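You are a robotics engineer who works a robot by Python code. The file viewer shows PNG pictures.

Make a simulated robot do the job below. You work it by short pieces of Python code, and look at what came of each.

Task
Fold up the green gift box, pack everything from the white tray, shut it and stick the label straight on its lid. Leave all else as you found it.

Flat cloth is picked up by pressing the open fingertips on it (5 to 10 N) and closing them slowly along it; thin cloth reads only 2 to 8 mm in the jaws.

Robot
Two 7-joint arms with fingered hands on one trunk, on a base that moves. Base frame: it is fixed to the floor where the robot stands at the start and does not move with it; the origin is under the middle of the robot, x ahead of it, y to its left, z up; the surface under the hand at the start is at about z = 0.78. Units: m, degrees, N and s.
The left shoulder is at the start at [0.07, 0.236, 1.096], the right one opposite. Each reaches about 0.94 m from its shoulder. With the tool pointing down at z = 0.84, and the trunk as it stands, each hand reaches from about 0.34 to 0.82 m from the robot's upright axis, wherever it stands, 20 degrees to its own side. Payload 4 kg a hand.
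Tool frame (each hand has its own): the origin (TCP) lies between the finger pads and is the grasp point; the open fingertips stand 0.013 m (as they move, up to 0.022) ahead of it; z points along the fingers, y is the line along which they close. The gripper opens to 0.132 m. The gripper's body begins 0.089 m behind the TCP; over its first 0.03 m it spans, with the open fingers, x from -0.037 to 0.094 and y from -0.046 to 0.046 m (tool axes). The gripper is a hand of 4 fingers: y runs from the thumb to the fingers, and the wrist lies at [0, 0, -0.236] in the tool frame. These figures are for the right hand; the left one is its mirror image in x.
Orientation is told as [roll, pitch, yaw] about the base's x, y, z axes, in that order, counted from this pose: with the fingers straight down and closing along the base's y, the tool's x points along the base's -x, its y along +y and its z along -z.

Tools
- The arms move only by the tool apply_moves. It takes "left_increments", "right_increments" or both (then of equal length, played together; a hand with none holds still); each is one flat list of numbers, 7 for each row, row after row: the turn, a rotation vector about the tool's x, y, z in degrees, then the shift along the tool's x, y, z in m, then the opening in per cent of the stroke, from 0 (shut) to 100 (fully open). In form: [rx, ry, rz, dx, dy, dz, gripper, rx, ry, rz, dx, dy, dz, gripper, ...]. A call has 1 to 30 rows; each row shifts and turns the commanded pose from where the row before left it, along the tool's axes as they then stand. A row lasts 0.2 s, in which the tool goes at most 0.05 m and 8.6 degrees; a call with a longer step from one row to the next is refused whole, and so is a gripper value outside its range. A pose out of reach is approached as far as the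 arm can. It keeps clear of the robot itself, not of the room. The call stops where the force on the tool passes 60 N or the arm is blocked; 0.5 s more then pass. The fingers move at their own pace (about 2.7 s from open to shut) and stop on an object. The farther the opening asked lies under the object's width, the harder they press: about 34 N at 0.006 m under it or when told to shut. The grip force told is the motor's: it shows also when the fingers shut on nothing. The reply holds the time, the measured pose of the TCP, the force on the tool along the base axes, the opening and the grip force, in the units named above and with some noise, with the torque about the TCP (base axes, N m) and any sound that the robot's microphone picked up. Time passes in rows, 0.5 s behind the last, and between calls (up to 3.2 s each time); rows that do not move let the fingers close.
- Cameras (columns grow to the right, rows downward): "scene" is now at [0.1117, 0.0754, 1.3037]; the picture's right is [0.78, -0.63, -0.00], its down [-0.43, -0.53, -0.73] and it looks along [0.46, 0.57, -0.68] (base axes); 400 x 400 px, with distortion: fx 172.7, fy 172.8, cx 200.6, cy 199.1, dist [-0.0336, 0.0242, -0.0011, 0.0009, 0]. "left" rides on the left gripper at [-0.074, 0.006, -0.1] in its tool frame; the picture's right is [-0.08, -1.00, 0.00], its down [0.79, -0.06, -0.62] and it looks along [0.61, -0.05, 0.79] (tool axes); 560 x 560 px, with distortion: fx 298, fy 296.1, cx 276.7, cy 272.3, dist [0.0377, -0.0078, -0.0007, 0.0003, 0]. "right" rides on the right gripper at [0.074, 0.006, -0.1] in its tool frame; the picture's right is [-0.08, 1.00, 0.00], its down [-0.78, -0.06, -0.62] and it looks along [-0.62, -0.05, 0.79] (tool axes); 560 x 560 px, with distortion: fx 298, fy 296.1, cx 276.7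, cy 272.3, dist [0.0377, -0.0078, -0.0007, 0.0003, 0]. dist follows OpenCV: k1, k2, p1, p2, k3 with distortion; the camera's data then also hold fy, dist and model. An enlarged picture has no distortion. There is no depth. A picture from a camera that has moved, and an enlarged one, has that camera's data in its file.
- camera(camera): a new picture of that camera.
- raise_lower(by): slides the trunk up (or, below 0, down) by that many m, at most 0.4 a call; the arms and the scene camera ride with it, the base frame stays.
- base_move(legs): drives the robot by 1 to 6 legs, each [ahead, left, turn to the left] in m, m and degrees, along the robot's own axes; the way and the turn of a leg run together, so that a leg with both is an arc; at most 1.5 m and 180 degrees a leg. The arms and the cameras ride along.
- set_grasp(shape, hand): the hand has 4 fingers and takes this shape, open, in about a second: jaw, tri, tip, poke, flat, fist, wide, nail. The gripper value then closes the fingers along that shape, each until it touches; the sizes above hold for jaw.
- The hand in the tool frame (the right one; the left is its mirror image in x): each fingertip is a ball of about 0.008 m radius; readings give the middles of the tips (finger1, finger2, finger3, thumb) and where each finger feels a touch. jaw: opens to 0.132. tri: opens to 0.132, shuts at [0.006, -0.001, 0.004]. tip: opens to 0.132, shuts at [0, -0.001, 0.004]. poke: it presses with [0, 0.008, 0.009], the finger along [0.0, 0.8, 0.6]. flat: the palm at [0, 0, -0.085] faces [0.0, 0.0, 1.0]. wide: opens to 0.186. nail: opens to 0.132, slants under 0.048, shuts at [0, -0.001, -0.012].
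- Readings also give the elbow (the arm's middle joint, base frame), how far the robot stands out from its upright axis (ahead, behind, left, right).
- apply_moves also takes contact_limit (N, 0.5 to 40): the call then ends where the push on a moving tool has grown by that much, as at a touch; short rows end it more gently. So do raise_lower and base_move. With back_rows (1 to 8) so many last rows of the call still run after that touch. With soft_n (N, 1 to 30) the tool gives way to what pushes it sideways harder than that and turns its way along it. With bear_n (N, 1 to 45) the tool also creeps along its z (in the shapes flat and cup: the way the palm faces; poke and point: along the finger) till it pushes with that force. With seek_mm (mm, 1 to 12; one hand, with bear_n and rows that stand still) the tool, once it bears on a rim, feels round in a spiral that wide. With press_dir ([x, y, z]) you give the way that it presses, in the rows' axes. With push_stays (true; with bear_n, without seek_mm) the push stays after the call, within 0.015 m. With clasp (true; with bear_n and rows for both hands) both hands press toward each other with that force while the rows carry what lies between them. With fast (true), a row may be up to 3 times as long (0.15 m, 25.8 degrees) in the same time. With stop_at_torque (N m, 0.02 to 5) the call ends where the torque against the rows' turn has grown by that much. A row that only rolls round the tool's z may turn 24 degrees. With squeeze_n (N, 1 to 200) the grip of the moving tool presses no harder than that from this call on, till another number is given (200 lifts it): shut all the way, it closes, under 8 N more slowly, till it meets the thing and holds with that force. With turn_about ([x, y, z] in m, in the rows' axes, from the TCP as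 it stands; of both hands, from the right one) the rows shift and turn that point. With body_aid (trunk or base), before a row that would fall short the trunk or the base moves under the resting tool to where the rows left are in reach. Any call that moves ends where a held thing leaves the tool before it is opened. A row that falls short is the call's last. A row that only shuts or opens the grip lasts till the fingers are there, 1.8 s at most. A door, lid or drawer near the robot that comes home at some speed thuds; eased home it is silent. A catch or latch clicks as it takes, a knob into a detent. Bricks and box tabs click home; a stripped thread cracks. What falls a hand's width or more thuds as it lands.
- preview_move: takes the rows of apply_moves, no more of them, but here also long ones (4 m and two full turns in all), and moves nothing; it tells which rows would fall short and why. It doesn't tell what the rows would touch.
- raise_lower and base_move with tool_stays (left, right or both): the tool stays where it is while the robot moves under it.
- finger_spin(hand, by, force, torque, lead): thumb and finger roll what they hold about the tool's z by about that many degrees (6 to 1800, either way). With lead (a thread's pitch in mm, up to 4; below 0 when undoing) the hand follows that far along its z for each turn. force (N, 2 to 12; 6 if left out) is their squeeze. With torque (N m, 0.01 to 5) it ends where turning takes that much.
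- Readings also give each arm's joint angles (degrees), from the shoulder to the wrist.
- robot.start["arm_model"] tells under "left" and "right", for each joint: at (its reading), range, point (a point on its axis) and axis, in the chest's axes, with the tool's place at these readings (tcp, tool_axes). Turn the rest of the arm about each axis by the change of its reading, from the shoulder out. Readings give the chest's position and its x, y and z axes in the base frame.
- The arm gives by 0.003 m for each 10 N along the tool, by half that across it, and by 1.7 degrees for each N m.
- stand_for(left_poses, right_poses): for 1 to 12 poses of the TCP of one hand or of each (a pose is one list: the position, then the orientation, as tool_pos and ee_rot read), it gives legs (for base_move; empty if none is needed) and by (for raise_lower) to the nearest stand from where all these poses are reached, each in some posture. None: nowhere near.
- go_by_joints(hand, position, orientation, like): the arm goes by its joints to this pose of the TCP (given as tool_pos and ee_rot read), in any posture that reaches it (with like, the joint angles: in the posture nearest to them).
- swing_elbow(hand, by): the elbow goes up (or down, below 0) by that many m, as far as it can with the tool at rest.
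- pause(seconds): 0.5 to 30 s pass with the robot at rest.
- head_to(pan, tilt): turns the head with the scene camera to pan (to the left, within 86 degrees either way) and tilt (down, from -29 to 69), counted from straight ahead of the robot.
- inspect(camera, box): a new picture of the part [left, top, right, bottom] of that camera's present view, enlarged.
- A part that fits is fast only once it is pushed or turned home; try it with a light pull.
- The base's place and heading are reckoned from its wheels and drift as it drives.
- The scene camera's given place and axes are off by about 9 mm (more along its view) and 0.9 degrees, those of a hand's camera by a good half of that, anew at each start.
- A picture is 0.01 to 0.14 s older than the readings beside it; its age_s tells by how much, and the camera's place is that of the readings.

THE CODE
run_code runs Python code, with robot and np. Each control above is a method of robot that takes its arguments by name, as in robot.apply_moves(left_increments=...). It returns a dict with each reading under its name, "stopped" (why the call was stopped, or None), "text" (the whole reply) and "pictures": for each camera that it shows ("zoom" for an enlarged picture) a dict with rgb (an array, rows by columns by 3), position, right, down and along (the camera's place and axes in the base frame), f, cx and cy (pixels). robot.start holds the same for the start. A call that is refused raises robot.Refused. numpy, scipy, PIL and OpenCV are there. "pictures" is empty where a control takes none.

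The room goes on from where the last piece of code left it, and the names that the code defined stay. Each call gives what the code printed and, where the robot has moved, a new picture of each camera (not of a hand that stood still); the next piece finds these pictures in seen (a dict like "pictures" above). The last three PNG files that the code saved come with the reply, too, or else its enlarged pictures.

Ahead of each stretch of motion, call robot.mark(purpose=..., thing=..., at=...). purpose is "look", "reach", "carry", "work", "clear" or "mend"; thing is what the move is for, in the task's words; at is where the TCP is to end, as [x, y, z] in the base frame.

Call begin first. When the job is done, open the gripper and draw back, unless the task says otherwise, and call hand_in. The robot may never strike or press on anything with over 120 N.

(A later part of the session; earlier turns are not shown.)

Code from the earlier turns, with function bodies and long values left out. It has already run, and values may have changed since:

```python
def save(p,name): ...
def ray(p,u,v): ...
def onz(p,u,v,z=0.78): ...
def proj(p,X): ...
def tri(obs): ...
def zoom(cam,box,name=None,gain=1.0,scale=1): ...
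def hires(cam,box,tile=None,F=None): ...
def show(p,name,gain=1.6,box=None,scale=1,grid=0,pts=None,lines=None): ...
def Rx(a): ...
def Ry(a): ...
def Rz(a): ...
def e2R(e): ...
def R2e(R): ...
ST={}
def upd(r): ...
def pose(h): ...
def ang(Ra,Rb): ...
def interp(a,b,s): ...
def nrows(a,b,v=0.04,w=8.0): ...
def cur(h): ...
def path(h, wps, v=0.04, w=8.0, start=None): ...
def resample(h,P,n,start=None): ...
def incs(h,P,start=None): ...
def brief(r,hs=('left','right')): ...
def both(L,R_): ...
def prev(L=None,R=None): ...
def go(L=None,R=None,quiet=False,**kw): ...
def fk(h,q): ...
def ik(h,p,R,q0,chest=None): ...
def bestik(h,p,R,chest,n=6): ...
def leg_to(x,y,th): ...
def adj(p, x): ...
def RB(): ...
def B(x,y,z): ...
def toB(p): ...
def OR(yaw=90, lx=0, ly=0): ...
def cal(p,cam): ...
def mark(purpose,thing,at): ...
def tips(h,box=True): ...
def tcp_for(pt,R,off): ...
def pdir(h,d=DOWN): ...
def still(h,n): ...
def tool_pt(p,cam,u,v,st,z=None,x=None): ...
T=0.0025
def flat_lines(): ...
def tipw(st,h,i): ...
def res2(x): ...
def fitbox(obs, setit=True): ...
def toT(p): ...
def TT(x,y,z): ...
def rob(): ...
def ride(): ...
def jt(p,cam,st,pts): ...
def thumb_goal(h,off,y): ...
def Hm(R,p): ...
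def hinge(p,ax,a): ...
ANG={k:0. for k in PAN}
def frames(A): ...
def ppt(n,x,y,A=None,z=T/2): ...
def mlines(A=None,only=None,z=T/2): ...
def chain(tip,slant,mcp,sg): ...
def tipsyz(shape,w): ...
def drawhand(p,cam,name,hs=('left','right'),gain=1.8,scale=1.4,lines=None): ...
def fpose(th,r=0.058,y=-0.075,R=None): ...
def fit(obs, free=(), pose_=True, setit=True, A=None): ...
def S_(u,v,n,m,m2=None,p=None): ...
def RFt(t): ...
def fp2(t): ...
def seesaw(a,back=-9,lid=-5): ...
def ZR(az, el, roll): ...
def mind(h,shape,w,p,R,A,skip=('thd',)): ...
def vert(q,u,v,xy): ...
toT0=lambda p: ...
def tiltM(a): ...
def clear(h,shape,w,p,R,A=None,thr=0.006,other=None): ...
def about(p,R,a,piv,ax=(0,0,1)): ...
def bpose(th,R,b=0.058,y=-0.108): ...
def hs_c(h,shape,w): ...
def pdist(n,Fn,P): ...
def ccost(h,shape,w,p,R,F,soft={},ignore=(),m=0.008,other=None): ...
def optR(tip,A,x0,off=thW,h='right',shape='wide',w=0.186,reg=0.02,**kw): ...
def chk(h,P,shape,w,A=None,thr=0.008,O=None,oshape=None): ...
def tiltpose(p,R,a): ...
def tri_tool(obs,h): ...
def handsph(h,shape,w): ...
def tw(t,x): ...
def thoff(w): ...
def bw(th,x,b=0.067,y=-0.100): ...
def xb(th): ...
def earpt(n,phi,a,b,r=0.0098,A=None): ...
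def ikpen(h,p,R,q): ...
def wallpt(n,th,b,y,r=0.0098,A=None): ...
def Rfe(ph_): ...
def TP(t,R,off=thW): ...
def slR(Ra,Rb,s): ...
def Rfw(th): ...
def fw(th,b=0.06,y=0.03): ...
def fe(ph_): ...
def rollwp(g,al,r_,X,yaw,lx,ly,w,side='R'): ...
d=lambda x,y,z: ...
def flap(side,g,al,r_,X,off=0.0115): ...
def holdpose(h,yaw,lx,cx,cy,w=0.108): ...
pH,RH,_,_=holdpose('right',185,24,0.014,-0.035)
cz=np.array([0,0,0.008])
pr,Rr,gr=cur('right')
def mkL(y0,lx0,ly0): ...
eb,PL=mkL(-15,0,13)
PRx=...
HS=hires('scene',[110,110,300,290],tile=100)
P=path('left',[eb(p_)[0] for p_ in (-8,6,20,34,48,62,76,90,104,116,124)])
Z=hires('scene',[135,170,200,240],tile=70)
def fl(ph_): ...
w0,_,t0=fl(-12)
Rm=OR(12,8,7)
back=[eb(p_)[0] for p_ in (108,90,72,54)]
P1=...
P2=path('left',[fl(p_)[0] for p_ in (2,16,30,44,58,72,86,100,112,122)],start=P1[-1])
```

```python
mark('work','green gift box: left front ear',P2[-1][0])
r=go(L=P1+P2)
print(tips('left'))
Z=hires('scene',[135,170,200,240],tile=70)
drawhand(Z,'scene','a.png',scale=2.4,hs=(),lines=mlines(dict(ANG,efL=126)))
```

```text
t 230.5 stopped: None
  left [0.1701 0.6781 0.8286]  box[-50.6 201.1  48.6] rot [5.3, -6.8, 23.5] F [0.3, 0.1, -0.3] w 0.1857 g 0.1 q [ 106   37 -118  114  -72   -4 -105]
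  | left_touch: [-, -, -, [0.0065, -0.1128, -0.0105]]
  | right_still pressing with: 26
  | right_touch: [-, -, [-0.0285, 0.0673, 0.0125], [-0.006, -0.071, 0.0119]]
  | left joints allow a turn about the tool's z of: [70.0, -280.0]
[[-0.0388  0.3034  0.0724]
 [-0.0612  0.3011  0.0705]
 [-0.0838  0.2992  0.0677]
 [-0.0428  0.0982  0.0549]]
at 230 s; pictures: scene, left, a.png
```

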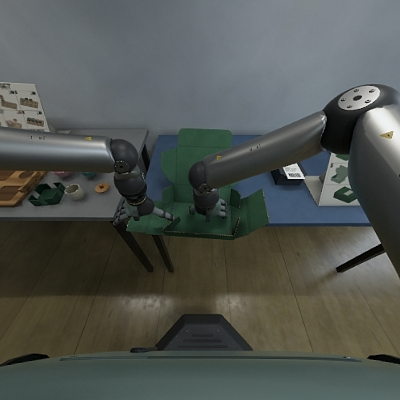

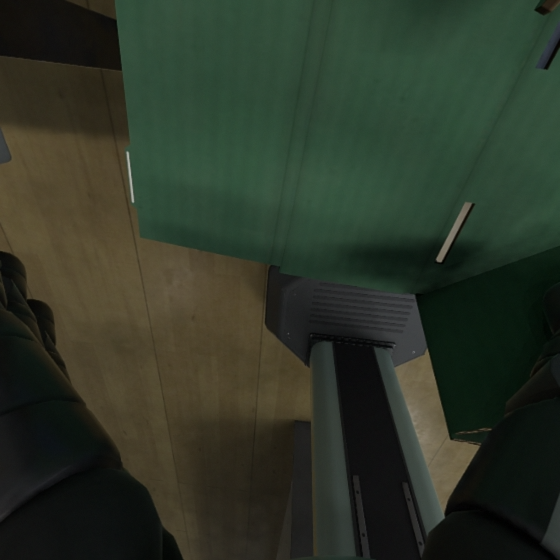

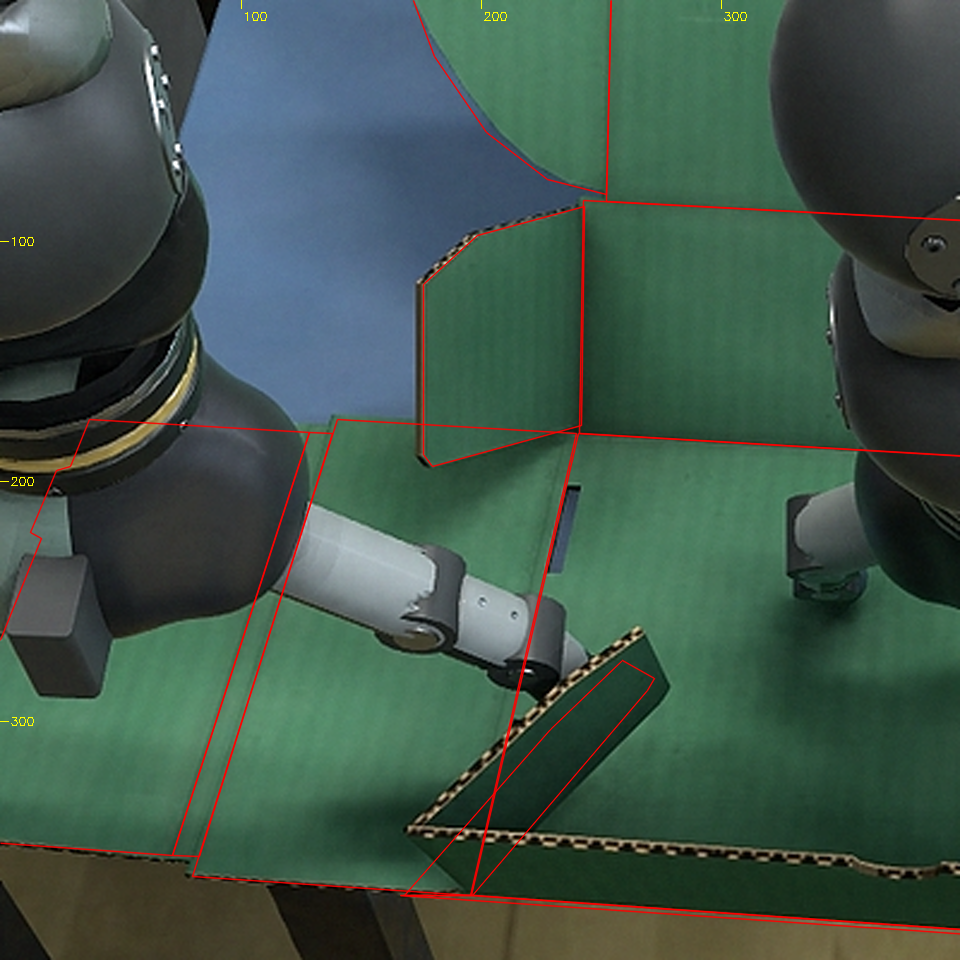

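```python
ANG.update(efL=66,front=64)
Rh=OR(20,8,-13)
back=[fl(p_)[0] for p_ in (106,88,70,52)]
P1=path('left',back+[(TP(B(-0.06,0.27,0.04),Rh),slR(back[-1][1],Rh,.85),100),(TP(B(-0.06,0.315,0.016),Rh),Rh,100),(TP(B(-0.06,0.318,-0.012),Rh),Rh,100,1),(TP(B(-0.06,0.305,-0.022),Rh),Rh,100,1),(TP(B(-0.059,0.279,-0.021),Rh),Rh,100,1)])
chk('left',P1[3:],'wide',0.186,thr=0.010)
LL=[(-1.0,0,.064,-.059,20,8,-13,.186),(6,0,.063,-.058,20,8,-13,.186),(14,0,.062,-.056,19,8,-13,.186),(24,0,.060,-.053,18,8,-13,.186),(35,0,.057,-.049,18,8,-12,.186),(46,0,.054,-.045,18,8,-11,.186),(57,0,.051,-.04,18,8,-10,.186),(68,0,.048,-.035,18,8,-9,.186),(78,2,.045,-.03,18,8,-8,.186),(87,5,.042,-.027,18,8,-7,.186),(94,9,.04,-.025,18,8,-6,.186),(99,14,.038,-.025,18,8,-5,.186)]
for q in LL:
    wp,Ax,t=rollwp(*q,side='L'); Ax.update(efL=max(66,min(q[0],95)),ebL=max(66,min(q[0],95)))
    print(q[:2],np.round(toB(t)*1000),clear('left','wide',q[-1],wp[0],wp[1],Ax,0.008,('right','wide',0.108,*pose('right'))),clear('right','wide',0.108,*pose('right'),Ax,0.01)[2:])
P2=path('left',[rollwp(*q,side='L')[0] for q in LL],start=P1[-1])
print(len(P1),len(P2)); prev(P1+P2,None);
```

```text
left 5 ['grey~thd 12']
left 6 ['grey~cam 11']
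left 7 ['grey~cam 1']
left 8 ['inL~thd 4', 'grey~cam 2']
(-1.0, 0) [-59. 275. -14.] ['inL~thd -6', 'grey~cam 9'] []
(6, 0) [-58. 275.   4.] ['inL~thd -5'] []
(14, 0) [-56. 272.  25.] ['inL~thd -3'] []
(24, 0) [-53. 264.  49.] ['inL~thd -1'] []
(35, 0) [-49. 250.  73.] ['inL~thm 1'] []
(46, 0) [-45. 232.  94.] ['inL~thd 2'] []
(57, 0) [-40. 210. 110.] ['inL~thd 2'] []
(68, 0) [-35. 187. 122.] ['inL~thd 2'] []
(78, 2) [-30. 163. 128.] ['inL~thd 2'] []
(87, 5) [-27. 140. 131.] ['inL~thd 2'] []
(94, 9) [-25. 121. 130.] ['inL~thd 2'] []
(99, 14) [-25. 107. 127.] ['inL~thd 2'] []
12 12
every row is in reach
left fingertips at the last pose, as now bent (base frame): [[0.126, 0.772, 0.881], [0.107, 0.759, 0.879], [0.089, 0.745, 0.876], [0.226, 0.595, 0.907]]
at 230 s; pictures: scene
```

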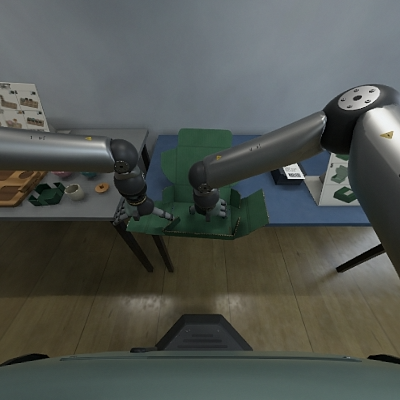

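```python
print('grey corner',np.round(toT(onz(cal(HS,'scene'),29/1.3,557/1.3,0.811)),3))
Rh=OR(20,21,-10)
P1=path('left',back+[(TP(B(-0.06,0.265,0.042),Rh),slR(back[-1][1],Rh,.85),100),(TP(B(-0.064,0.313,0.016),Rh),Rh,100),(TP(B(-0.064,0.315,-0.012),Rh),Rh,100,1),(TP(B(-0.062,0.303,-0.022),Rh),Rh,100,1),(TP(B(-0.059,0.279,-0.021),Rh),Rh,100,1)])
chk('left',P1[3:],'wide',0.186,thr=0.012)
LL=[(-1.0,0,.064,-.058,20,21,-10,.186),(6,0,.063,-.057,20,20,-11,.186),(14,0,.062,-.055,19,18,-12,.186),(24,0,.060,-.052,18,16,-12,.186),(35,0,.057,-.048,18,14,-12,.186),(46,0,.054,-.044,18,12,-11,.186),(57,0,.051,-.04,18,10,-10,.186),(68,0,.048,-.035,20,8,-9,.186),(78,2,.045,-.03,22,7,-8,.186),(87,5,.042,-.027,24,6,-7,.186),(94,9,.04,-.025,26,5,-6,.186),(99,14,.038,-.025,28,4,-5,.186)]
for q in LL[:5]+LL[-2:]:
    wp,Ax,t=rollwp(*q,side='L'); Ax.update(efL=max(66,min(q[0],95)),ebL=max(66,min(q[0],95)))
    print(q[:2],clear('left','wide',q[-1],wp[0],wp[1],Ax,0.01,('right','wide',0.108,*pose('right'))))
P2=path('left',[rollwp(*q,side='L')[0] for q in LL],start=P1[-1])
print(len(P1),len(P2)); prev(P1+P2,None);
```

```text
grey corner [0.006 0.061 0.031]
left 5 ['grey~thd 18']
left 6 ['grey~thd 18']
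left 7 ['grey~cam 13']
left 8 ['inL~thm 4', 'grey~cam 14']
(-1.0, 0) ['inL~thd -6', 'grey~cam 21']
(6, 0) ['inL~thd -5']
(14, 0) ['inL~thd -3']
(24, 0) ['inL~thd -1', 'grey~f1m 18']
(35, 0) ['inL~thm 1', 'grey~f1d 17']
(94, 9) ['inL~thd 2']
(99, 14) ['inL~thd 2']
12 12
every row is in reach
left fingertips at the last pose, as now bent (base frame): [[0.095, 0.751, 0.882], [0.079, 0.735, 0.882], [0.064, 0.718, 0.881], [0.226, 0.596, 0.907]]
at 230 s; pictures: scene
```

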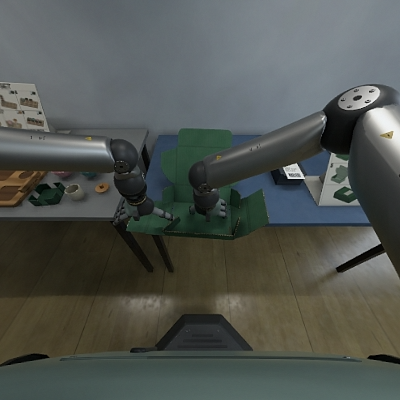

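```python
mark('reach','green gift box: left side flap',P1[-1][0])
r=go(L=P1[:-2])
print(tips('left'))
if not r['stopped'] and np.linalg.norm(ST['left_force'])<2.5:
    mark('work','green gift box: left side wall',P2[-1][0])
    r=go(L=P1[-2:]+P2)
    print(tips('left'))
Z=hires('scene',[135,165,205,240],tile=75)
drawhand(Z,'scene','a.png',scale=2.4,hs=(),lines=mlines(dict(ANG,outL=99,spL=7,inL=7,efL=118,ebL=108)))
```

```text
t 233.7 stopped: None
  left [0.0729 0.8605 0.7273]  box[-83.6 405.1 -52.7] rot [-16.5, -16.4, 39.4] F [0.8, 0.0, 0.4] w 0.185 g 0.1 q [  94   81 -125  107  -36   -5 -145]
  | right_still pressing with: 26
  | right_touch: [-, -, [-0.0281, 0.0671, 0.0137], [-0.006, -0.0713, 0.0127]]
  | left joints allow a turn about the tool's z of: [30.0, -320.0]
[[-0.0941  0.5097 -0.0634]
 [-0.1147  0.5019 -0.0688]
 [-0.1351  0.4941 -0.0753]
 [-0.0623  0.3121 -0.0097]]
t 237.0 stopped: None
  left [0.1524 0.6648 0.8819]  box[-71.7 194.3 101.9] rot [-6.4, -1.1, 47.0] F [-1.0, 0.5, 0.5] w 0.1855 g 0.1 q [ 109   48 -111  119  -72    6  -87]
  | left_touch: [-, -, -, [0.0062, -0.1116, -0.0113]]
  | right_still pressing with: 26
  | right_touch: [-, -, [-0.0279, 0.0671, 0.0129], [-0.0064, -0.0713, 0.0126]]
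  | left joints allow a turn about the tool's z of: [90.0, -260.0]
[[-0.1003  0.2959  0.1026]
 [-0.1201  0.285   0.1031]
 [-0.1402  0.2742  0.1026]
 [-0.0257  0.1061  0.1291]]
at 237 s; pictures: scene, left, a.png
```

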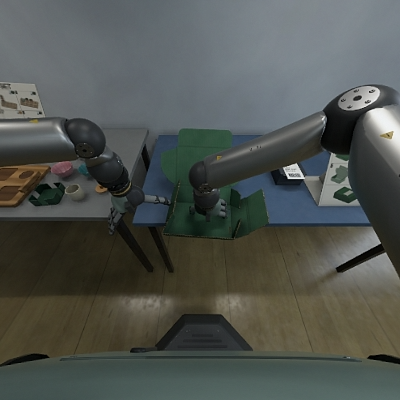

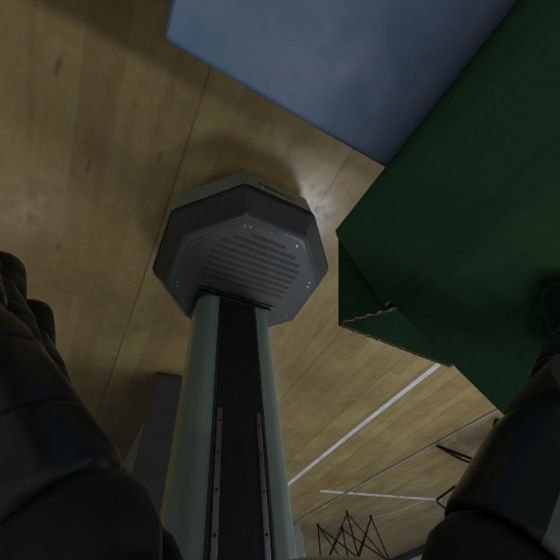

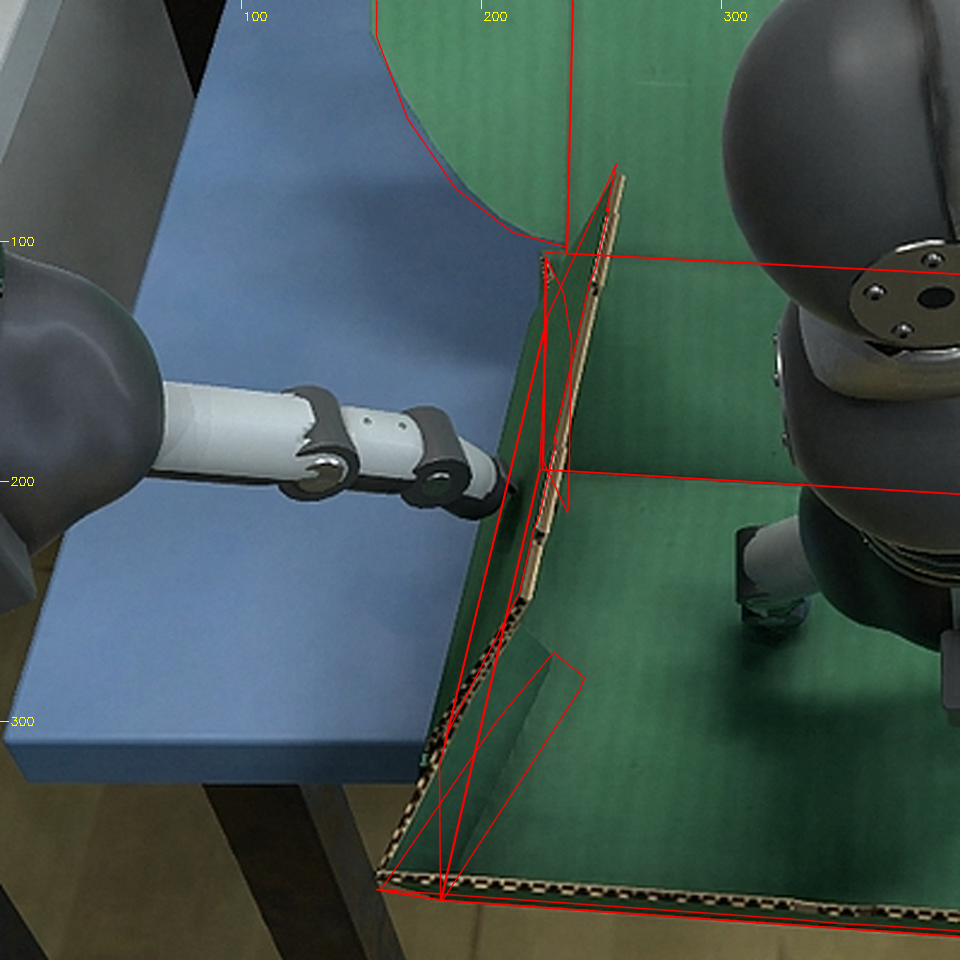

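```python
Aaf=dict(ANG,outL=49,spL=5,inL=6,efL=67,ebL=67,front=62,outR=52)
rel=[(102,19,.038,-.025,29,4,-5,.186),(92,16,.042,-.02,34,3,-4,.186),(80,14,.048,-.012,41,2,-3,.186),(68,12,.054,-.004,48,1,-2,.18),(56,11,.06,.004,55,0,-1,.174),(45,10,.067,.012,62,-1,0,.168)]
P1=path('left',[rollwp(*q,side='L')[0] for q in rel])
for q in rel:
    wp,Ax,t=rollwp(*q,side='L'); print(q[:2],np.round(toB(t)*1000),clear('left','wide',q[-1],wp[0],wp[1],Ax,0.008))
def edge(th,ph_,a,r_=0.008):
    Ax=dict(ANG,back=th,ebL=ph_); b=0.158-0.004*a/0.0535
    return B(*ppt('ebL',b+r_,0.123+a+r_*0.075,Ax)),Ax
Rl=OR(90,-5,-4); tl,_=edge(51.5,67,0.044,0.024); print(np.round(toB(tl)*1000))
th16=thoff(0.16); print(th16)
Rq=OR(72,-3,0)
P2=path('left',[(TP(B(0.03,0.235,0.16),Rq,th16),Rq,86),(TP(B(0.085,0.17,0.15),Rl,th16),slR(Rq,Rl,.8),86),(TP(tl+[0,0,0.012],Rl,th16),Rl,86,2),(TP(tl,Rl,th16),Rl,86,1)],start=P1[-1])
chk('left',P2,'wide',0.16,Aaf,thr=0.012,O=[cur('right')],oshape=('right','wide',0.108))
print(len(P1),len(P2)); prev(P1+P2,None);
```

```text
(102, 19) [-25.  97. 125.] ['inL~thd 2']
(92, 16) [-20. 120. 132.] ['inL~thd 2']
(80, 14) [-12. 148. 136.] ['inL~thd 2']
(68, 12) [ -4. 178. 133.] ['inL~thd 2']
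(56, 11) [  4. 208. 124.] ['inL~thd 1']
(45, 10) [ 12. 234. 111.] ['inL~thd -1']
[110. 141. 102.]
[0, -0.087, np.float64(-0.005851851851851853)]
left 0 ['inL~thd 8']
6 8
every row is in reach
left fingertips at the last pose, as now bent (base frame): [[0.156, 0.634, 0.901], [0.164, 0.612, 0.904], [0.171, 0.59, 0.905], [0.357, 0.677, 0.889]]
at 237 s; pictures: scene
```

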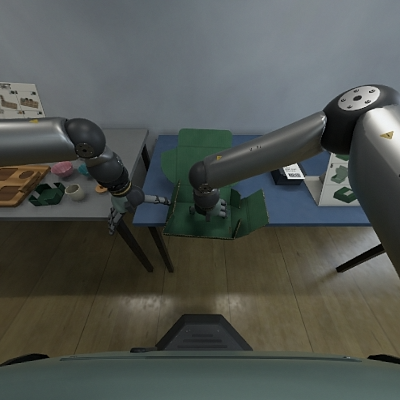

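```python
rel=[q[:7]+(0.186,) for q in rel]
P1=path('left',[rollwp(*q,side='L')[0] for q in rel])
P2=path('left',[(TP(B(0.02,0.245,0.155),Rq,thoff(0.175)),Rq,93,2),(TP(B(0.085,0.17,0.15),Rl,th16),slR(Rq,Rl,.8),86),(TP(tl+[0,0,0.012],Rl,th16),Rl,86,2),(TP(tl,Rl,th16),Rl,86,1)],start=P1[-1])
mark('work','green gift box: left side wall',P1[0][0])
r=go(L=P1[:1],quiet=True) if False else None
mark('reach','green gift box: left back ear',P2[-1][0])
r=go(L=P1+P2)
print(ST['left_fingertips'],tips('left'))
Z=hires('scene',[135,165,205,240],tile=75)
drawhand(Z,'scene','a.png',scale=2.4,hs=(),lines=mlines(Aaf))
```

```text
t 241.4 stopped: None
  left [0.2606 0.6448 0.8822]  box[ 24.2 140.3 102.2] rot [5.0, 4.0, 108.7] F [-0.7, 0.3, -0.2] w 0.1596 g 0.0 q [ 111   24 -121   87  -68   26  -32]
  | right_still pressing with: 26
  | right_touch: [-, -, [-0.0281, 0.067, 0.013], [-0.0056, -0.0708, 0.0126]]
  | left joints allow a turn about the tool's z of: [150.0, -210.0]
[[-0.0229, 0.0882, -0.0021], [-0.0001, 0.0882, -0.0042], [0.0227, 0.0884, -0.0044], [-0.0001, -0.0878, -0.0054]] [[-0.0634  0.1641  0.1104]
 [-0.0633  0.1415  0.114 ]
 [-0.0635  0.1188  0.1158]
 [ 0.1122  0.14    0.0999]]
at 241 s; pictures: scene, left, a.png
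```

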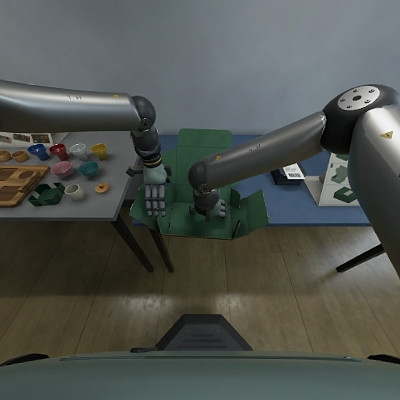

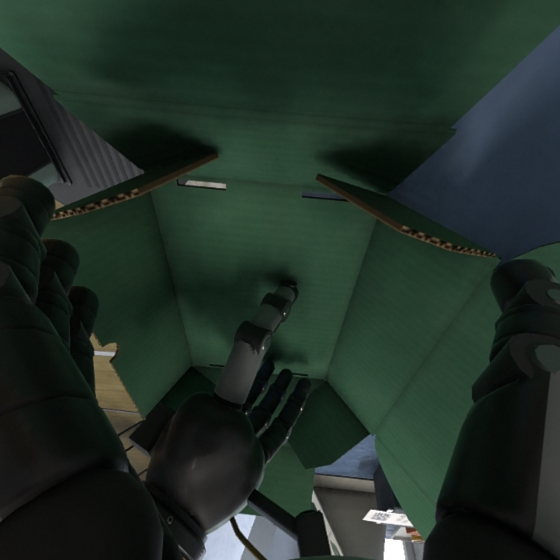

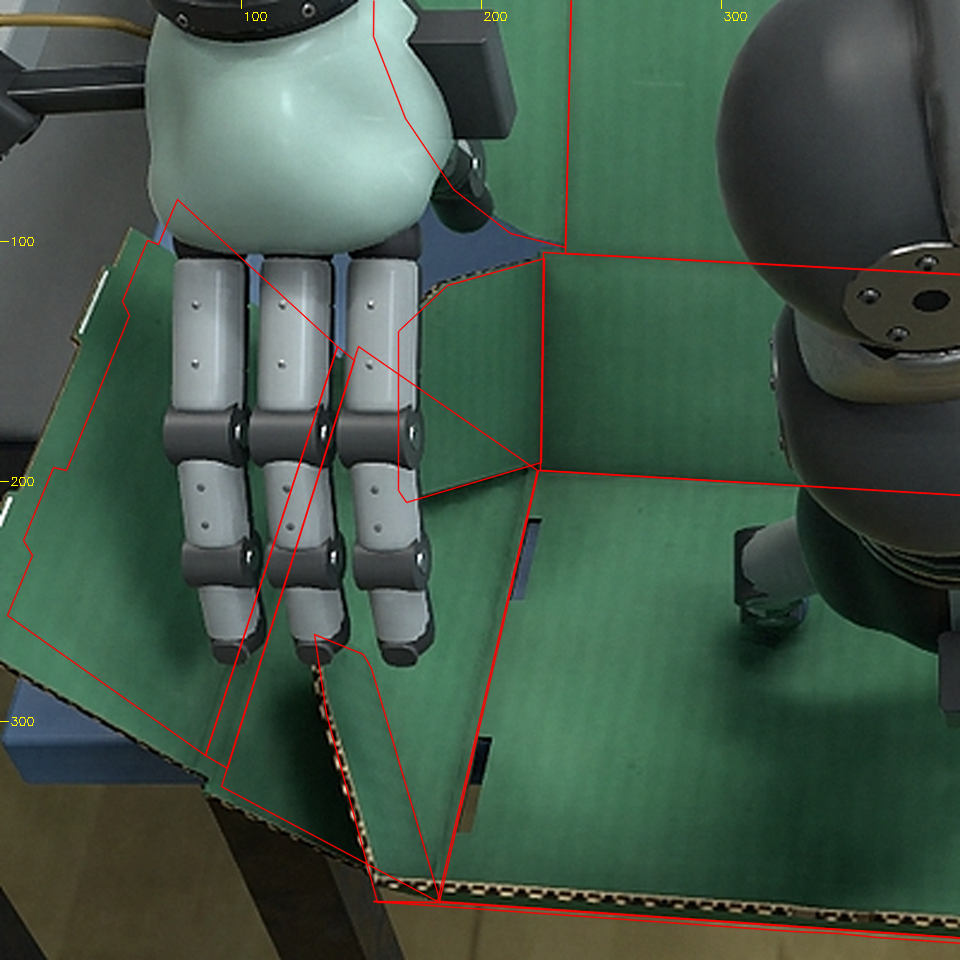

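```python
ZL=hires('left',[290,110,560,330],tile=150)
print(ZL['rgb'].shape)
ANG.update(outL=45,spL=5,inL=6,efL=67,ebL=66,front=66,outR=52)
drawhand(ZL,'left','b.png',scale=1.0,gain=2.6,hs=('left',),lines=mlines(only=['ebL','back','floor','outL']))
drawhand(seen['left'],'left','c.png',scale=1.8,gain=2.4,hs=(),lines=mlines(only=['ebL','efL','back','front','floor','outL','ebR','efR']))
```

```text
(822, 998, 3)
Traceback (most recent call last):
  File "code132", line 4, in <module>
    drawhand(ZL,'left','b.png',scale=1.0,gain=2.6,hs=('left',),lines=mlines(only=['ebL','back','floor','outL']))
    ~~~~~~~~^^^^^^^^^^^^^^^^^^^^^^^^^^^^^^^^^^^^^^^^^^^^^^^^^^^^^^^^^^^^^^^^^^^^^^^^^^^^^^^^^^^^^^^^^^^^^^^^^^^^
  File "code46", line 80, in drawhand
    for (u,v),w_,r_ in zip(proj(q,W),W,rad): cv2.circle(im,(int(u*scale),int(v*scale)),int(r_*q['f']*scale/((w_-q['position'])@q['along'])),(255,255,0),1)
                                             ~~~~~~~~~~^^^^^^^^^^^^^^^^^^^^^^^^^^^^^^^^^^^^^^^^^^^^^^^^^^^^^^^^^^^^^^^^^^^^^^^^^^^^^^^^^^^^^^^^^^^^^^^^^^^
cv2.error: OpenCV(4.12.0) /io/opencv/modules/imgproc/src/drawing.cpp:1912: error: (-215:Assertion failed) radius >= 0 && thickness <= MAX_THICKNESS && 0 <= shift && shift <= XY_SHIFT in function 'circle'
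at 241 s; pictures: b.png
```

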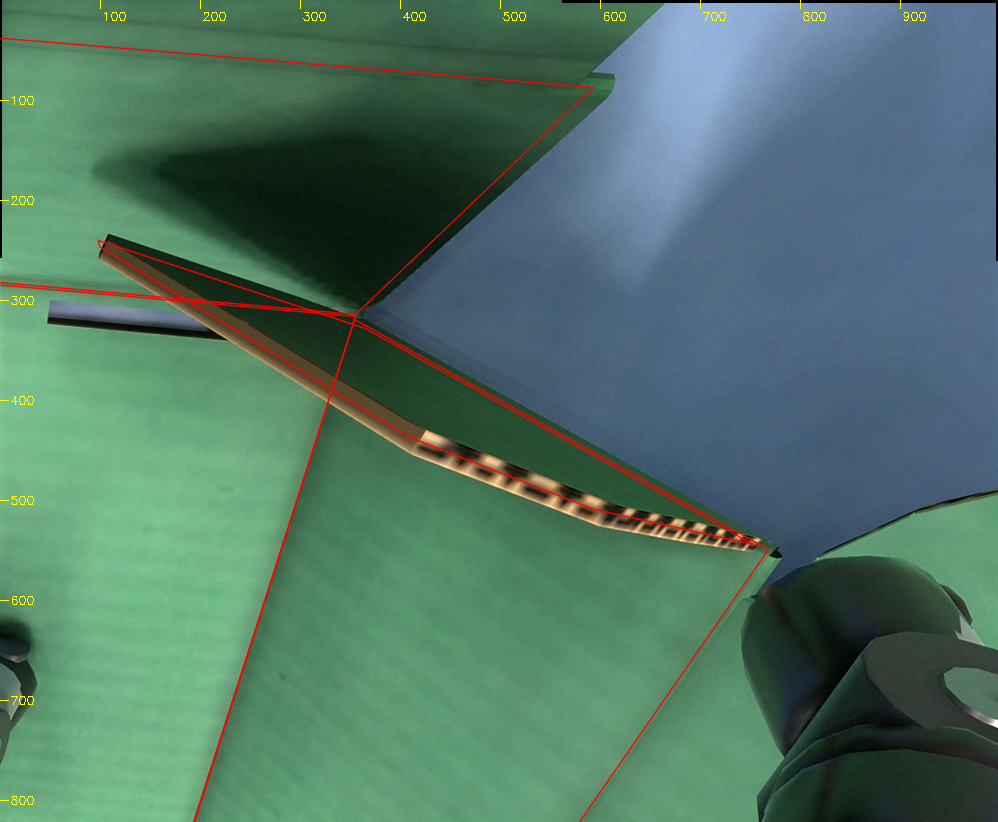

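```python
thL=np.array([0,-0.0878,-0.0054])
def ebtop(th,r_=0.0087,lx=-5,yaw=0):
    ph_=np.interp(th,[51.5,60,68,76,84,90],[66,68,74,82,89,93]); a=0.047-0.0087*np.radians(th-51.5)+0.0087*np.radians(lx+5)
    Ax=dict(ANG,back=th,ebL=ph_); b=0.158-0.004*a/0.0535
    t=B(*ppt('ebL',b+r_,0.123+a+r_*0.075,Ax,z=T/2-0.0012))
    R_=RB()@Rz(yaw)@RB().T@OR(90,lx,-4); return (TP(t,R_,thL),R_,86,1),Ax,t
for th,r_ in ((51.5,0.016),(51.5,0.0087),(60,0.0087),(72,0.0087),(88,0.0087)):
    wp,Ax,t=ebtop(th,r_); print(th,np.round(toB(t)*1000,1),clear('left','wide',0.16,wp[0],wp[1],Ax,0.012,('right','wide',0.108,*pose('right'))))
P=path('left',[ebtop(51.5,0.016)[0],ebtop(51.5,0.0095)[0]]+[ebtop(th)[0] for th in (54,58,62,66,69,72)])
mark('work','green gift box: back wall upright',P[-1][0])
r=go(L=P,contact_limit=8)
print(tips('left'))
ZL=hires('left',[290,110,560,380],tile=150)
drawhand(ZL,'left','b.png',scale=1.0,gain=2.6,hs=(),lines=mlines(ebtop(72)[1],only=['ebL','back','floor','outL']))
```

```text
51.5 [103.6 143.7  96.4] ['ebL~thd 7']
51.5 [ 99.5 143.5  90.3] ['ebL~thd -1']
60 [ 86.6 141.5  91.5] ['ebL~thd -0']
72 [ 67.1 133.4  90.5] ['ebL~thd -0']
88 [ 44.3 123.   82.7] ['ebL~thd -0']
t 244.0 stopped: None
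  left [0.219  0.6228 0.8744]  box[-22.2 133.   94.4] rot [4.7, 4.1, 109.3] F [0.4, 0.1, 2.3] w 0.1612 g 0.0 q [ 110   28 -119   99  -67   21  -25]
  | left_touch: [-, -, -, [0.0, -0.088, 0.0027]]
  | right_still pressing with: 26
  | right_touch: [-, -, [-0.0279, 0.0671, 0.0133], [-0.0057, -0.0702, 0.0132]]
  | left joints allow a turn about the tool's z of: [160.0, -200.0]
[[-0.1102  0.1558  0.1021]
 [-0.1098  0.1332  0.1058]
 [-0.1098  0.1105  0.1076]
 [ 0.0657  0.1336  0.0926]]
at 244 s; pictures: scene, left, b.png
```

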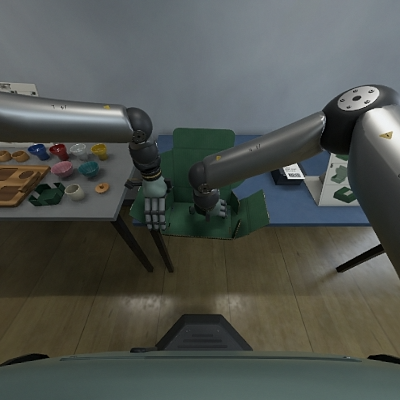

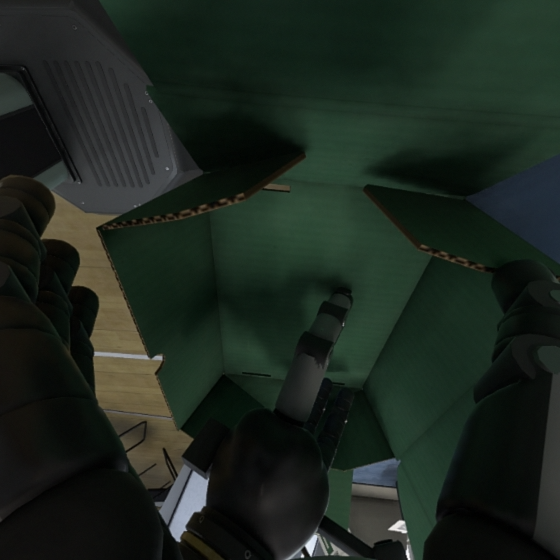

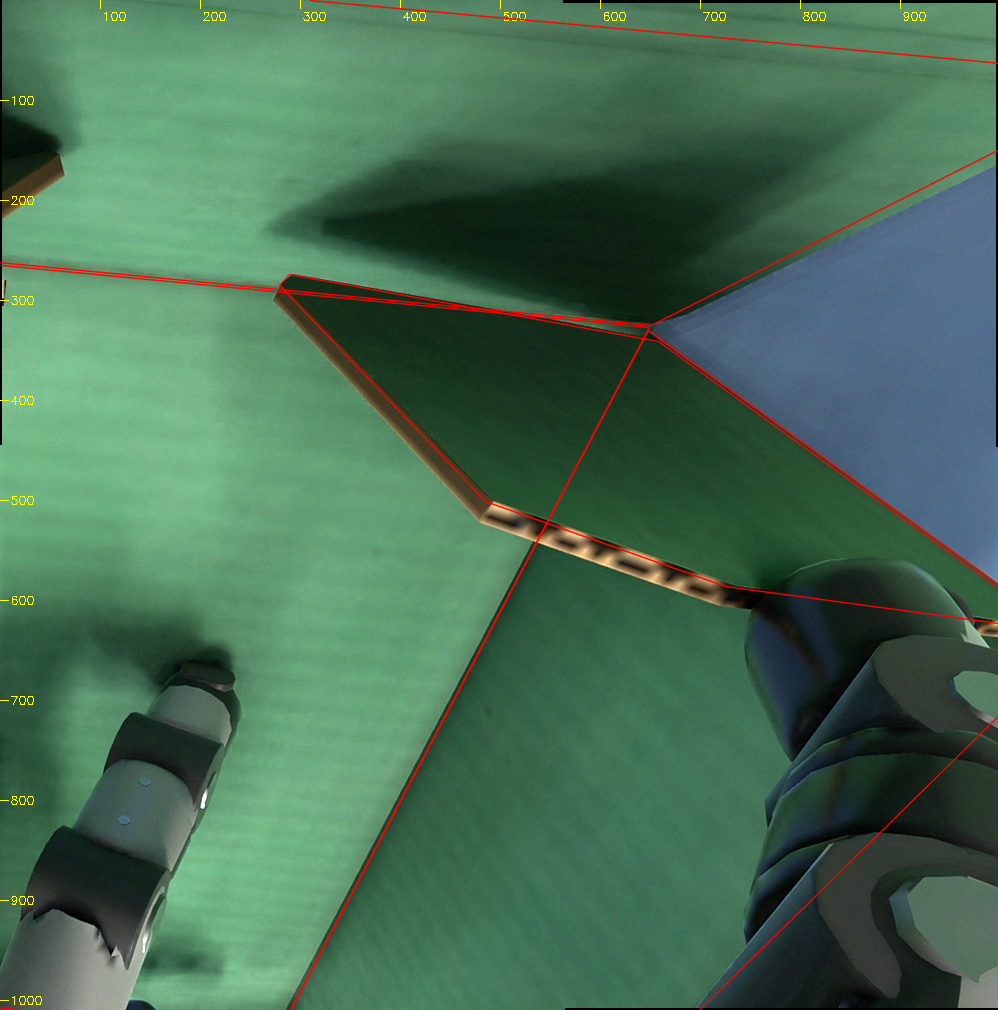

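```python
P=path('left',[ebtop(th)[0] for th in (75,78,81,84,86.5,89)])
mark('work','green gift box: back wall upright',P[-1][0])
r=go(L=P,contact_limit=8)
print(tips('left'))
CL=robot.camera(camera='left')['pictures']['left']
drawhand(CL,'left','b.png',scale=1.8,gain=2.6,hs=(),lines=mlines(ebtop(89)[1],only=['ebL','efL','back','front','floor','outL','ebR','efR']))
HS=hires('scene',[130,120,290,260],tile=85); drawhand(HS,'scene','a.png',scale=1.3,hs=(),lines=[])
```

```text
t 245.7 stopped: None
  left [0.2004 0.6041 0.8636]  box[-45.9 121.3  83.6] rot [4.7, 3.8, 109.4] F [-0.9, 0.6, 5.0] w 0.1616 g 0.0 q [ 109   29 -118  104  -67   18  -20]
  | left_touch: [-, -, -, [-0.0008, -0.0917, 0.0014]]
  | right_still pressing with: 26
  | right_touch: [-, -, [-0.0275, 0.0668, 0.0126], [-0.0058, -0.0713, 0.0127]]
  | left joints allow a turn about the tool's z of: [160.0, -190.0]
[[-0.1338  0.1439  0.0914]
 [-0.1335  0.1213  0.095 ]
 [-0.1334  0.0986  0.0967]
 [ 0.042   0.1221  0.0818]]
at 246 s; pictures: scene, left, b.png, a.png
```

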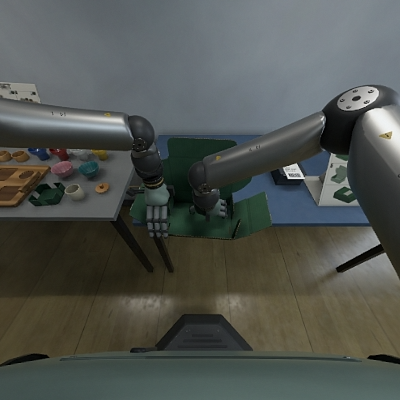

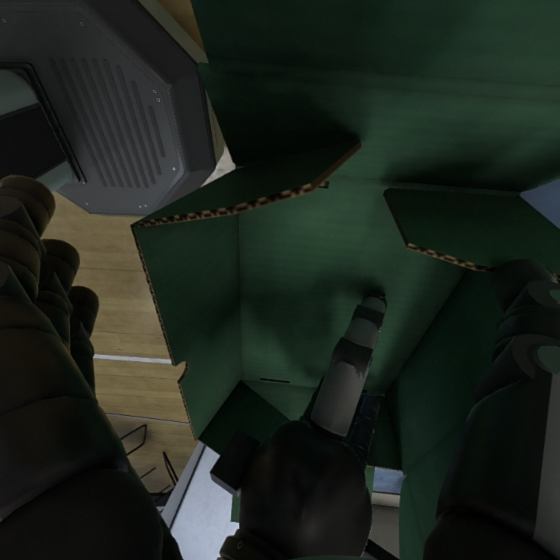

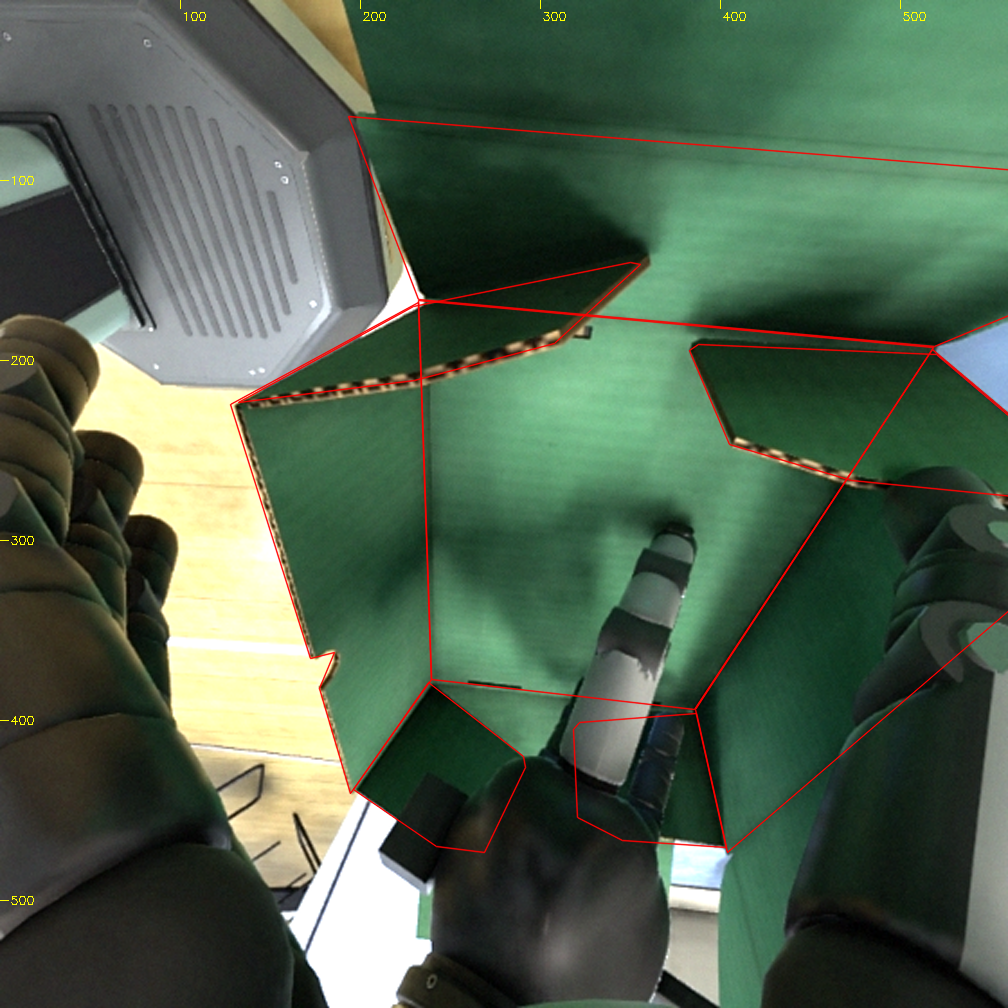

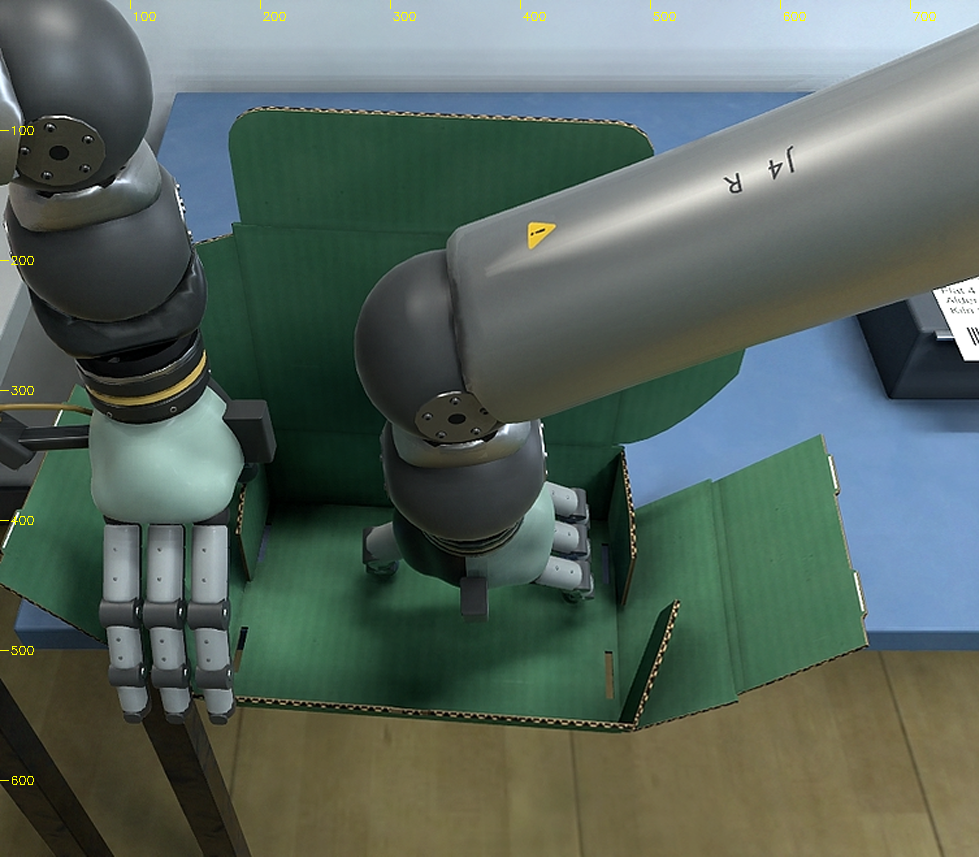

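```python
Z=hires('scene',[205,175,275,245],tile=70)
ANG.update(back=89,ebL=92,ebR=82,outR=33); k=1.3
ob=[S_(822,435,'inR',(0.0775,-0.285,T)),S_(868,646,'inR',(-0.0775,-0.285,T)),S_(713,480,'outR',(0.0836,-0.2037)),S_(737,702,'outR',(-0.0836,-0.2037)),S_(623,447,'ebR',(0.158,-0.123,T/2)),S_(626,604,'ebR',(0.089,-0.2,T/2)),S_(677,601,'efR',(-0.142,-0.201,T/2)),S_(637,729,'front',(-0.16,-0.1235,T/2))]
fit(ob,free=['front','back','ebR','efR','outR','spR'],pose_=False)
drawhand(Z,'scene','a.png',scale=2.4,hs=(),lines=mlines())
CR=robot.camera(camera='right')['pictures']['right']; drawhand(CR,'right','b.png',scale=1.8,gain=3,hs=(),lines=mlines(only=['ebR','efR','floor','outR']))
```

```text
moved [-0.  0.] turned -0.0 table [  18. -274.] -4.2 {'front': 64.8, 'back': 88.4, 'ebR': 84.6, 'efR': 71.9, 'outR': 37.7, 'spR': 3.6} res [1.7, 1.1, 0.3, 1.9, 0.8, 0.6, 0.2, 0.4]
at 246 s; pictures: a.png, b.png
```

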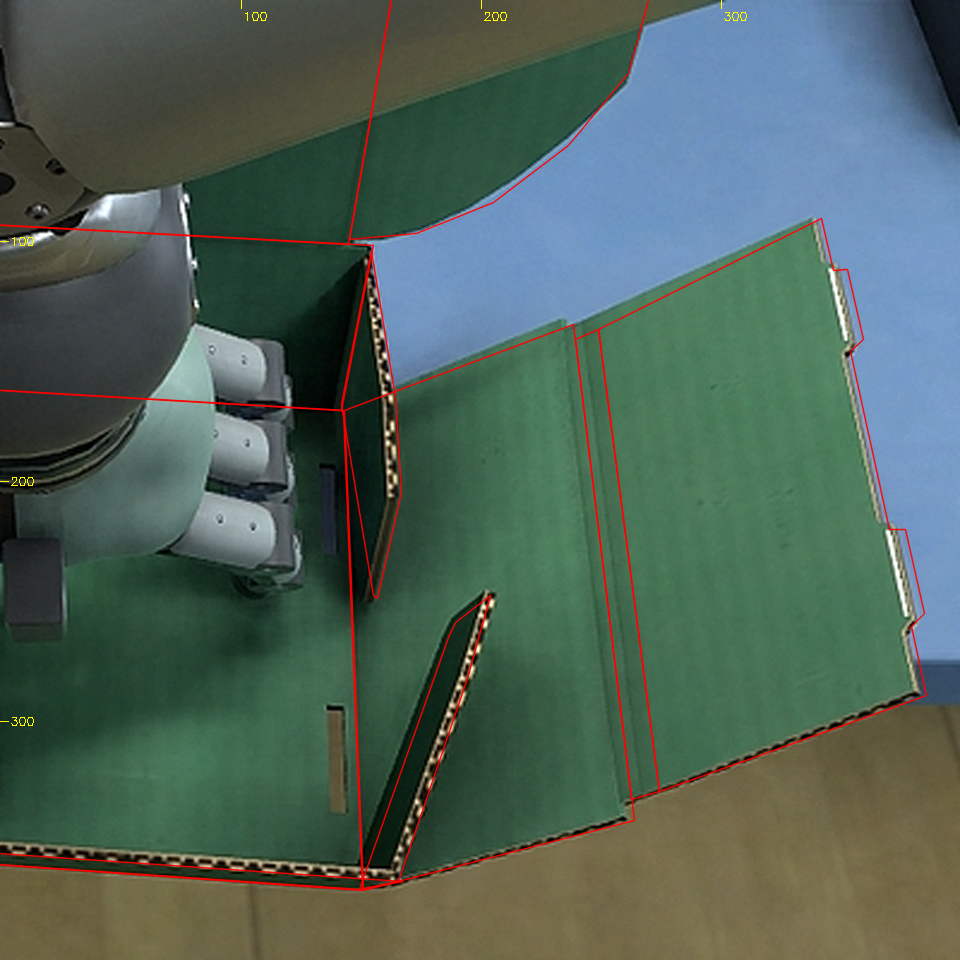

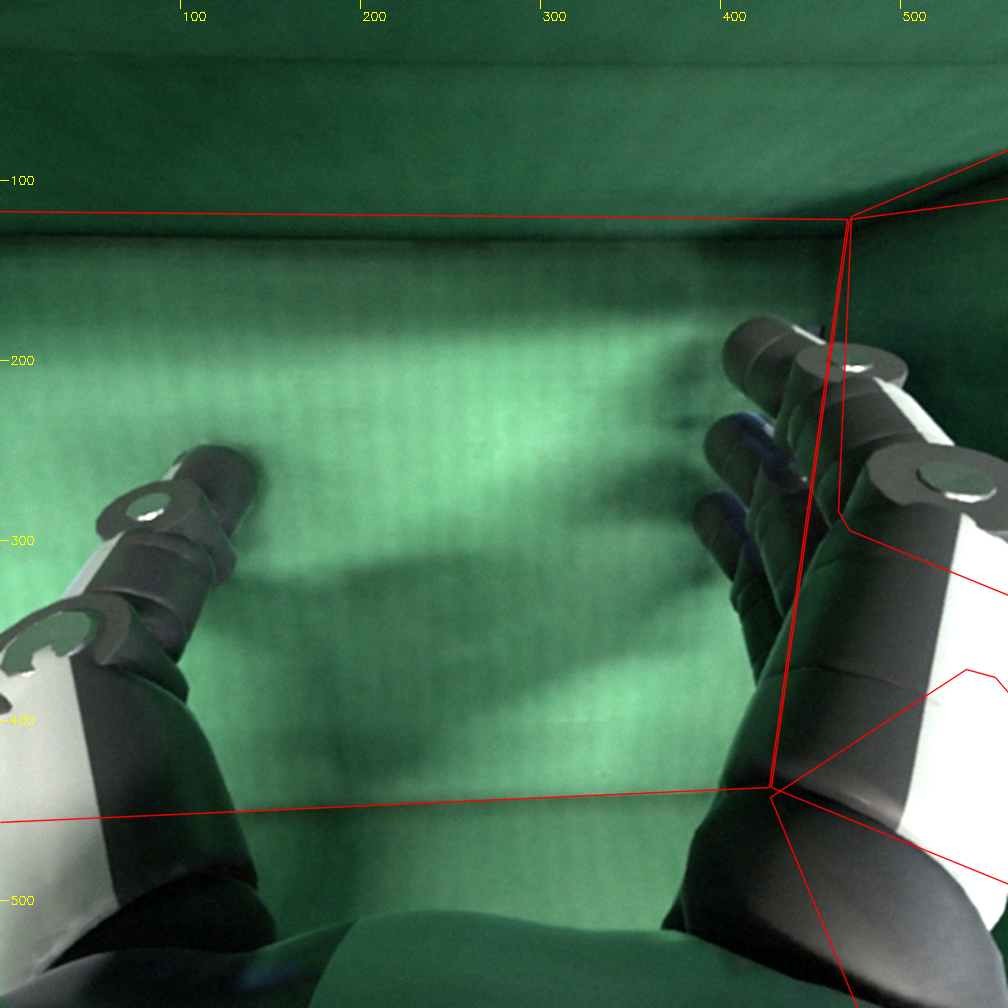

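```python
pL,RL_=pose('left'); tc=pL+RL_@np.array(ST['left_fingertips'][3]); thL=np.array(ST['left_fingertips'][3]); print(toB(tc),ST['left_fingertips'])
def tw(lx,yaw,dz=0):
    R_=RB()@Rz(yaw)@Ry(-(lx+5))@RB().T@RL_
    t=tc+d(-0.0087*np.radians(lx+5),0,dz); return (t-R_@thL,R_,86,1)
def frontang(wp):
    for th in np.arange(60,96,0.5):
        o=[x for x in clear('left','wide',0.16,wp[0],wp[1],dict(ANG,front=th,efL=max(67,min(88,th))),0.0) if x.startswith(('front','efL'))]
        if not o: return th
for lx,yaw in ((2,0),(7,1),(10,4),(10,10),(10,15),(10,19),(10,22),(10,25),(10,28)):
    wp=tw(lx,yaw); fs=[np.round(toB(wp[0]+wp[1]@np.array(f))*1000) for f in ST['left_fingertips'][:3]]
    print(lx,yaw,frontang(wp),fs[0],fs[2],[x for x in clear('left','wide',0.16,wp[0],wp[1],dict(ANG,front=85),0.012,('right','wide',0.108,*pose('right'))) if not x.startswith(('front','ebL'))])
```

```text
[0.042  0.1221 0.0818] [[-0.0229, 0.0882, -0.0021], [-0.0001, 0.0882, -0.0042], [0.0227, 0.0884, -0.0044], [-0.0001, -0.0878, -0.0054]]
2 0 60.0 [-135.  144.   70.] [-135.   99.   75.] []
7 1 63.5 [-134.  141.   55.] [-134.   96.   60.] []
10 4 68.5 [-134.  132.   46.] [-132.   87.   51.] []
10 10 72.0 [-134.  114.   46.] [-127.   69.   51.] []
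10 15 76.0 [-132.   99.   46.] [-122.   55.   51.] []
10 19 81.0 [-130.   87.   46.] [-117.   43.   51.] ['HANDS blk~wrist 12']
10 22 84.5 [-128.   78.   46.] [-112.   35.   51.] ['HANDS blk~wrist 7']
10 25 88.0 [-126.   69.   46.] [-107.   28.   51.] ['HANDS blk~wrist 4']
10 28 91.5 [-123.   60.   46.] [-102.   20.   51.] ['HANDS wrist~wrist -0']
at 246 s; pictures: none, as the robot has not moved
```

```python
for lx,yaw in ((8,16),(8,18)): wp=tw(lx,yaw); print(frontang(wp),[x for x in clear('left','wide',0.16,wp[0],wp[1],dict(ANG,front=85),0.025,('right','wide',0.108,*pose('right'))) if x.startswith('HANDS')])
P=path('left',[tw(*q) for q in ((-1,0),(3,0.5),(6,2),(8,6),(8,10),(8,14),(8,17))])
mark('work','green gift box: front wall upright',P[-1][0])
r=go(L=P,contact_limit=8)
print(tips('left'))
CL=robot.camera(camera='left')['pictures']['left']; ANG.update(front=78.5,efL=76,ebL=92)
drawhand(CL,'left','b.png',scale=1.8,gain=2.6,hs=(),lines=mlines(only=['ebL','efL','back','front','floor','outL']))
Z=hires('scene',[205,175,275,245],tile=70); drawhand(Z,'scene','a.png',scale=2.4,hs=(),lines=mlines())
```

```text
76.5 []
78.5 ['HANDS blk~wrist 14']
t 247.8 stopped: None
  left [0.2112 0.5818 0.8448]  box[-42.9  96.7  64.8] rot [-8.1, 3.6, 125.4] F [-0.7, -0.3, 2.9] w 0.1556 g 0.1 q [ 106   28 -115  114  -66   -2    6]
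  | left_touch: [-, -, [0.0254, 0.0769, -0.0181], [-0.0006, -0.0892, 0.0029]]
  | right_still pressing with: 26
  | right_touch: [-, -, [-0.0288, 0.0668, 0.0122], [-0.0057, -0.0717, 0.0125]]
  | left joints allow a turn about the tool's z of: [170.0, -130.0]
[[-0.1332  0.0931  0.053 ]
 [-0.127   0.0713  0.0565]
 [-0.1209  0.0489  0.0578]
 [ 0.0415  0.123   0.0824]]
at 248 s; pictures: scene, left, b.png, a.png
```

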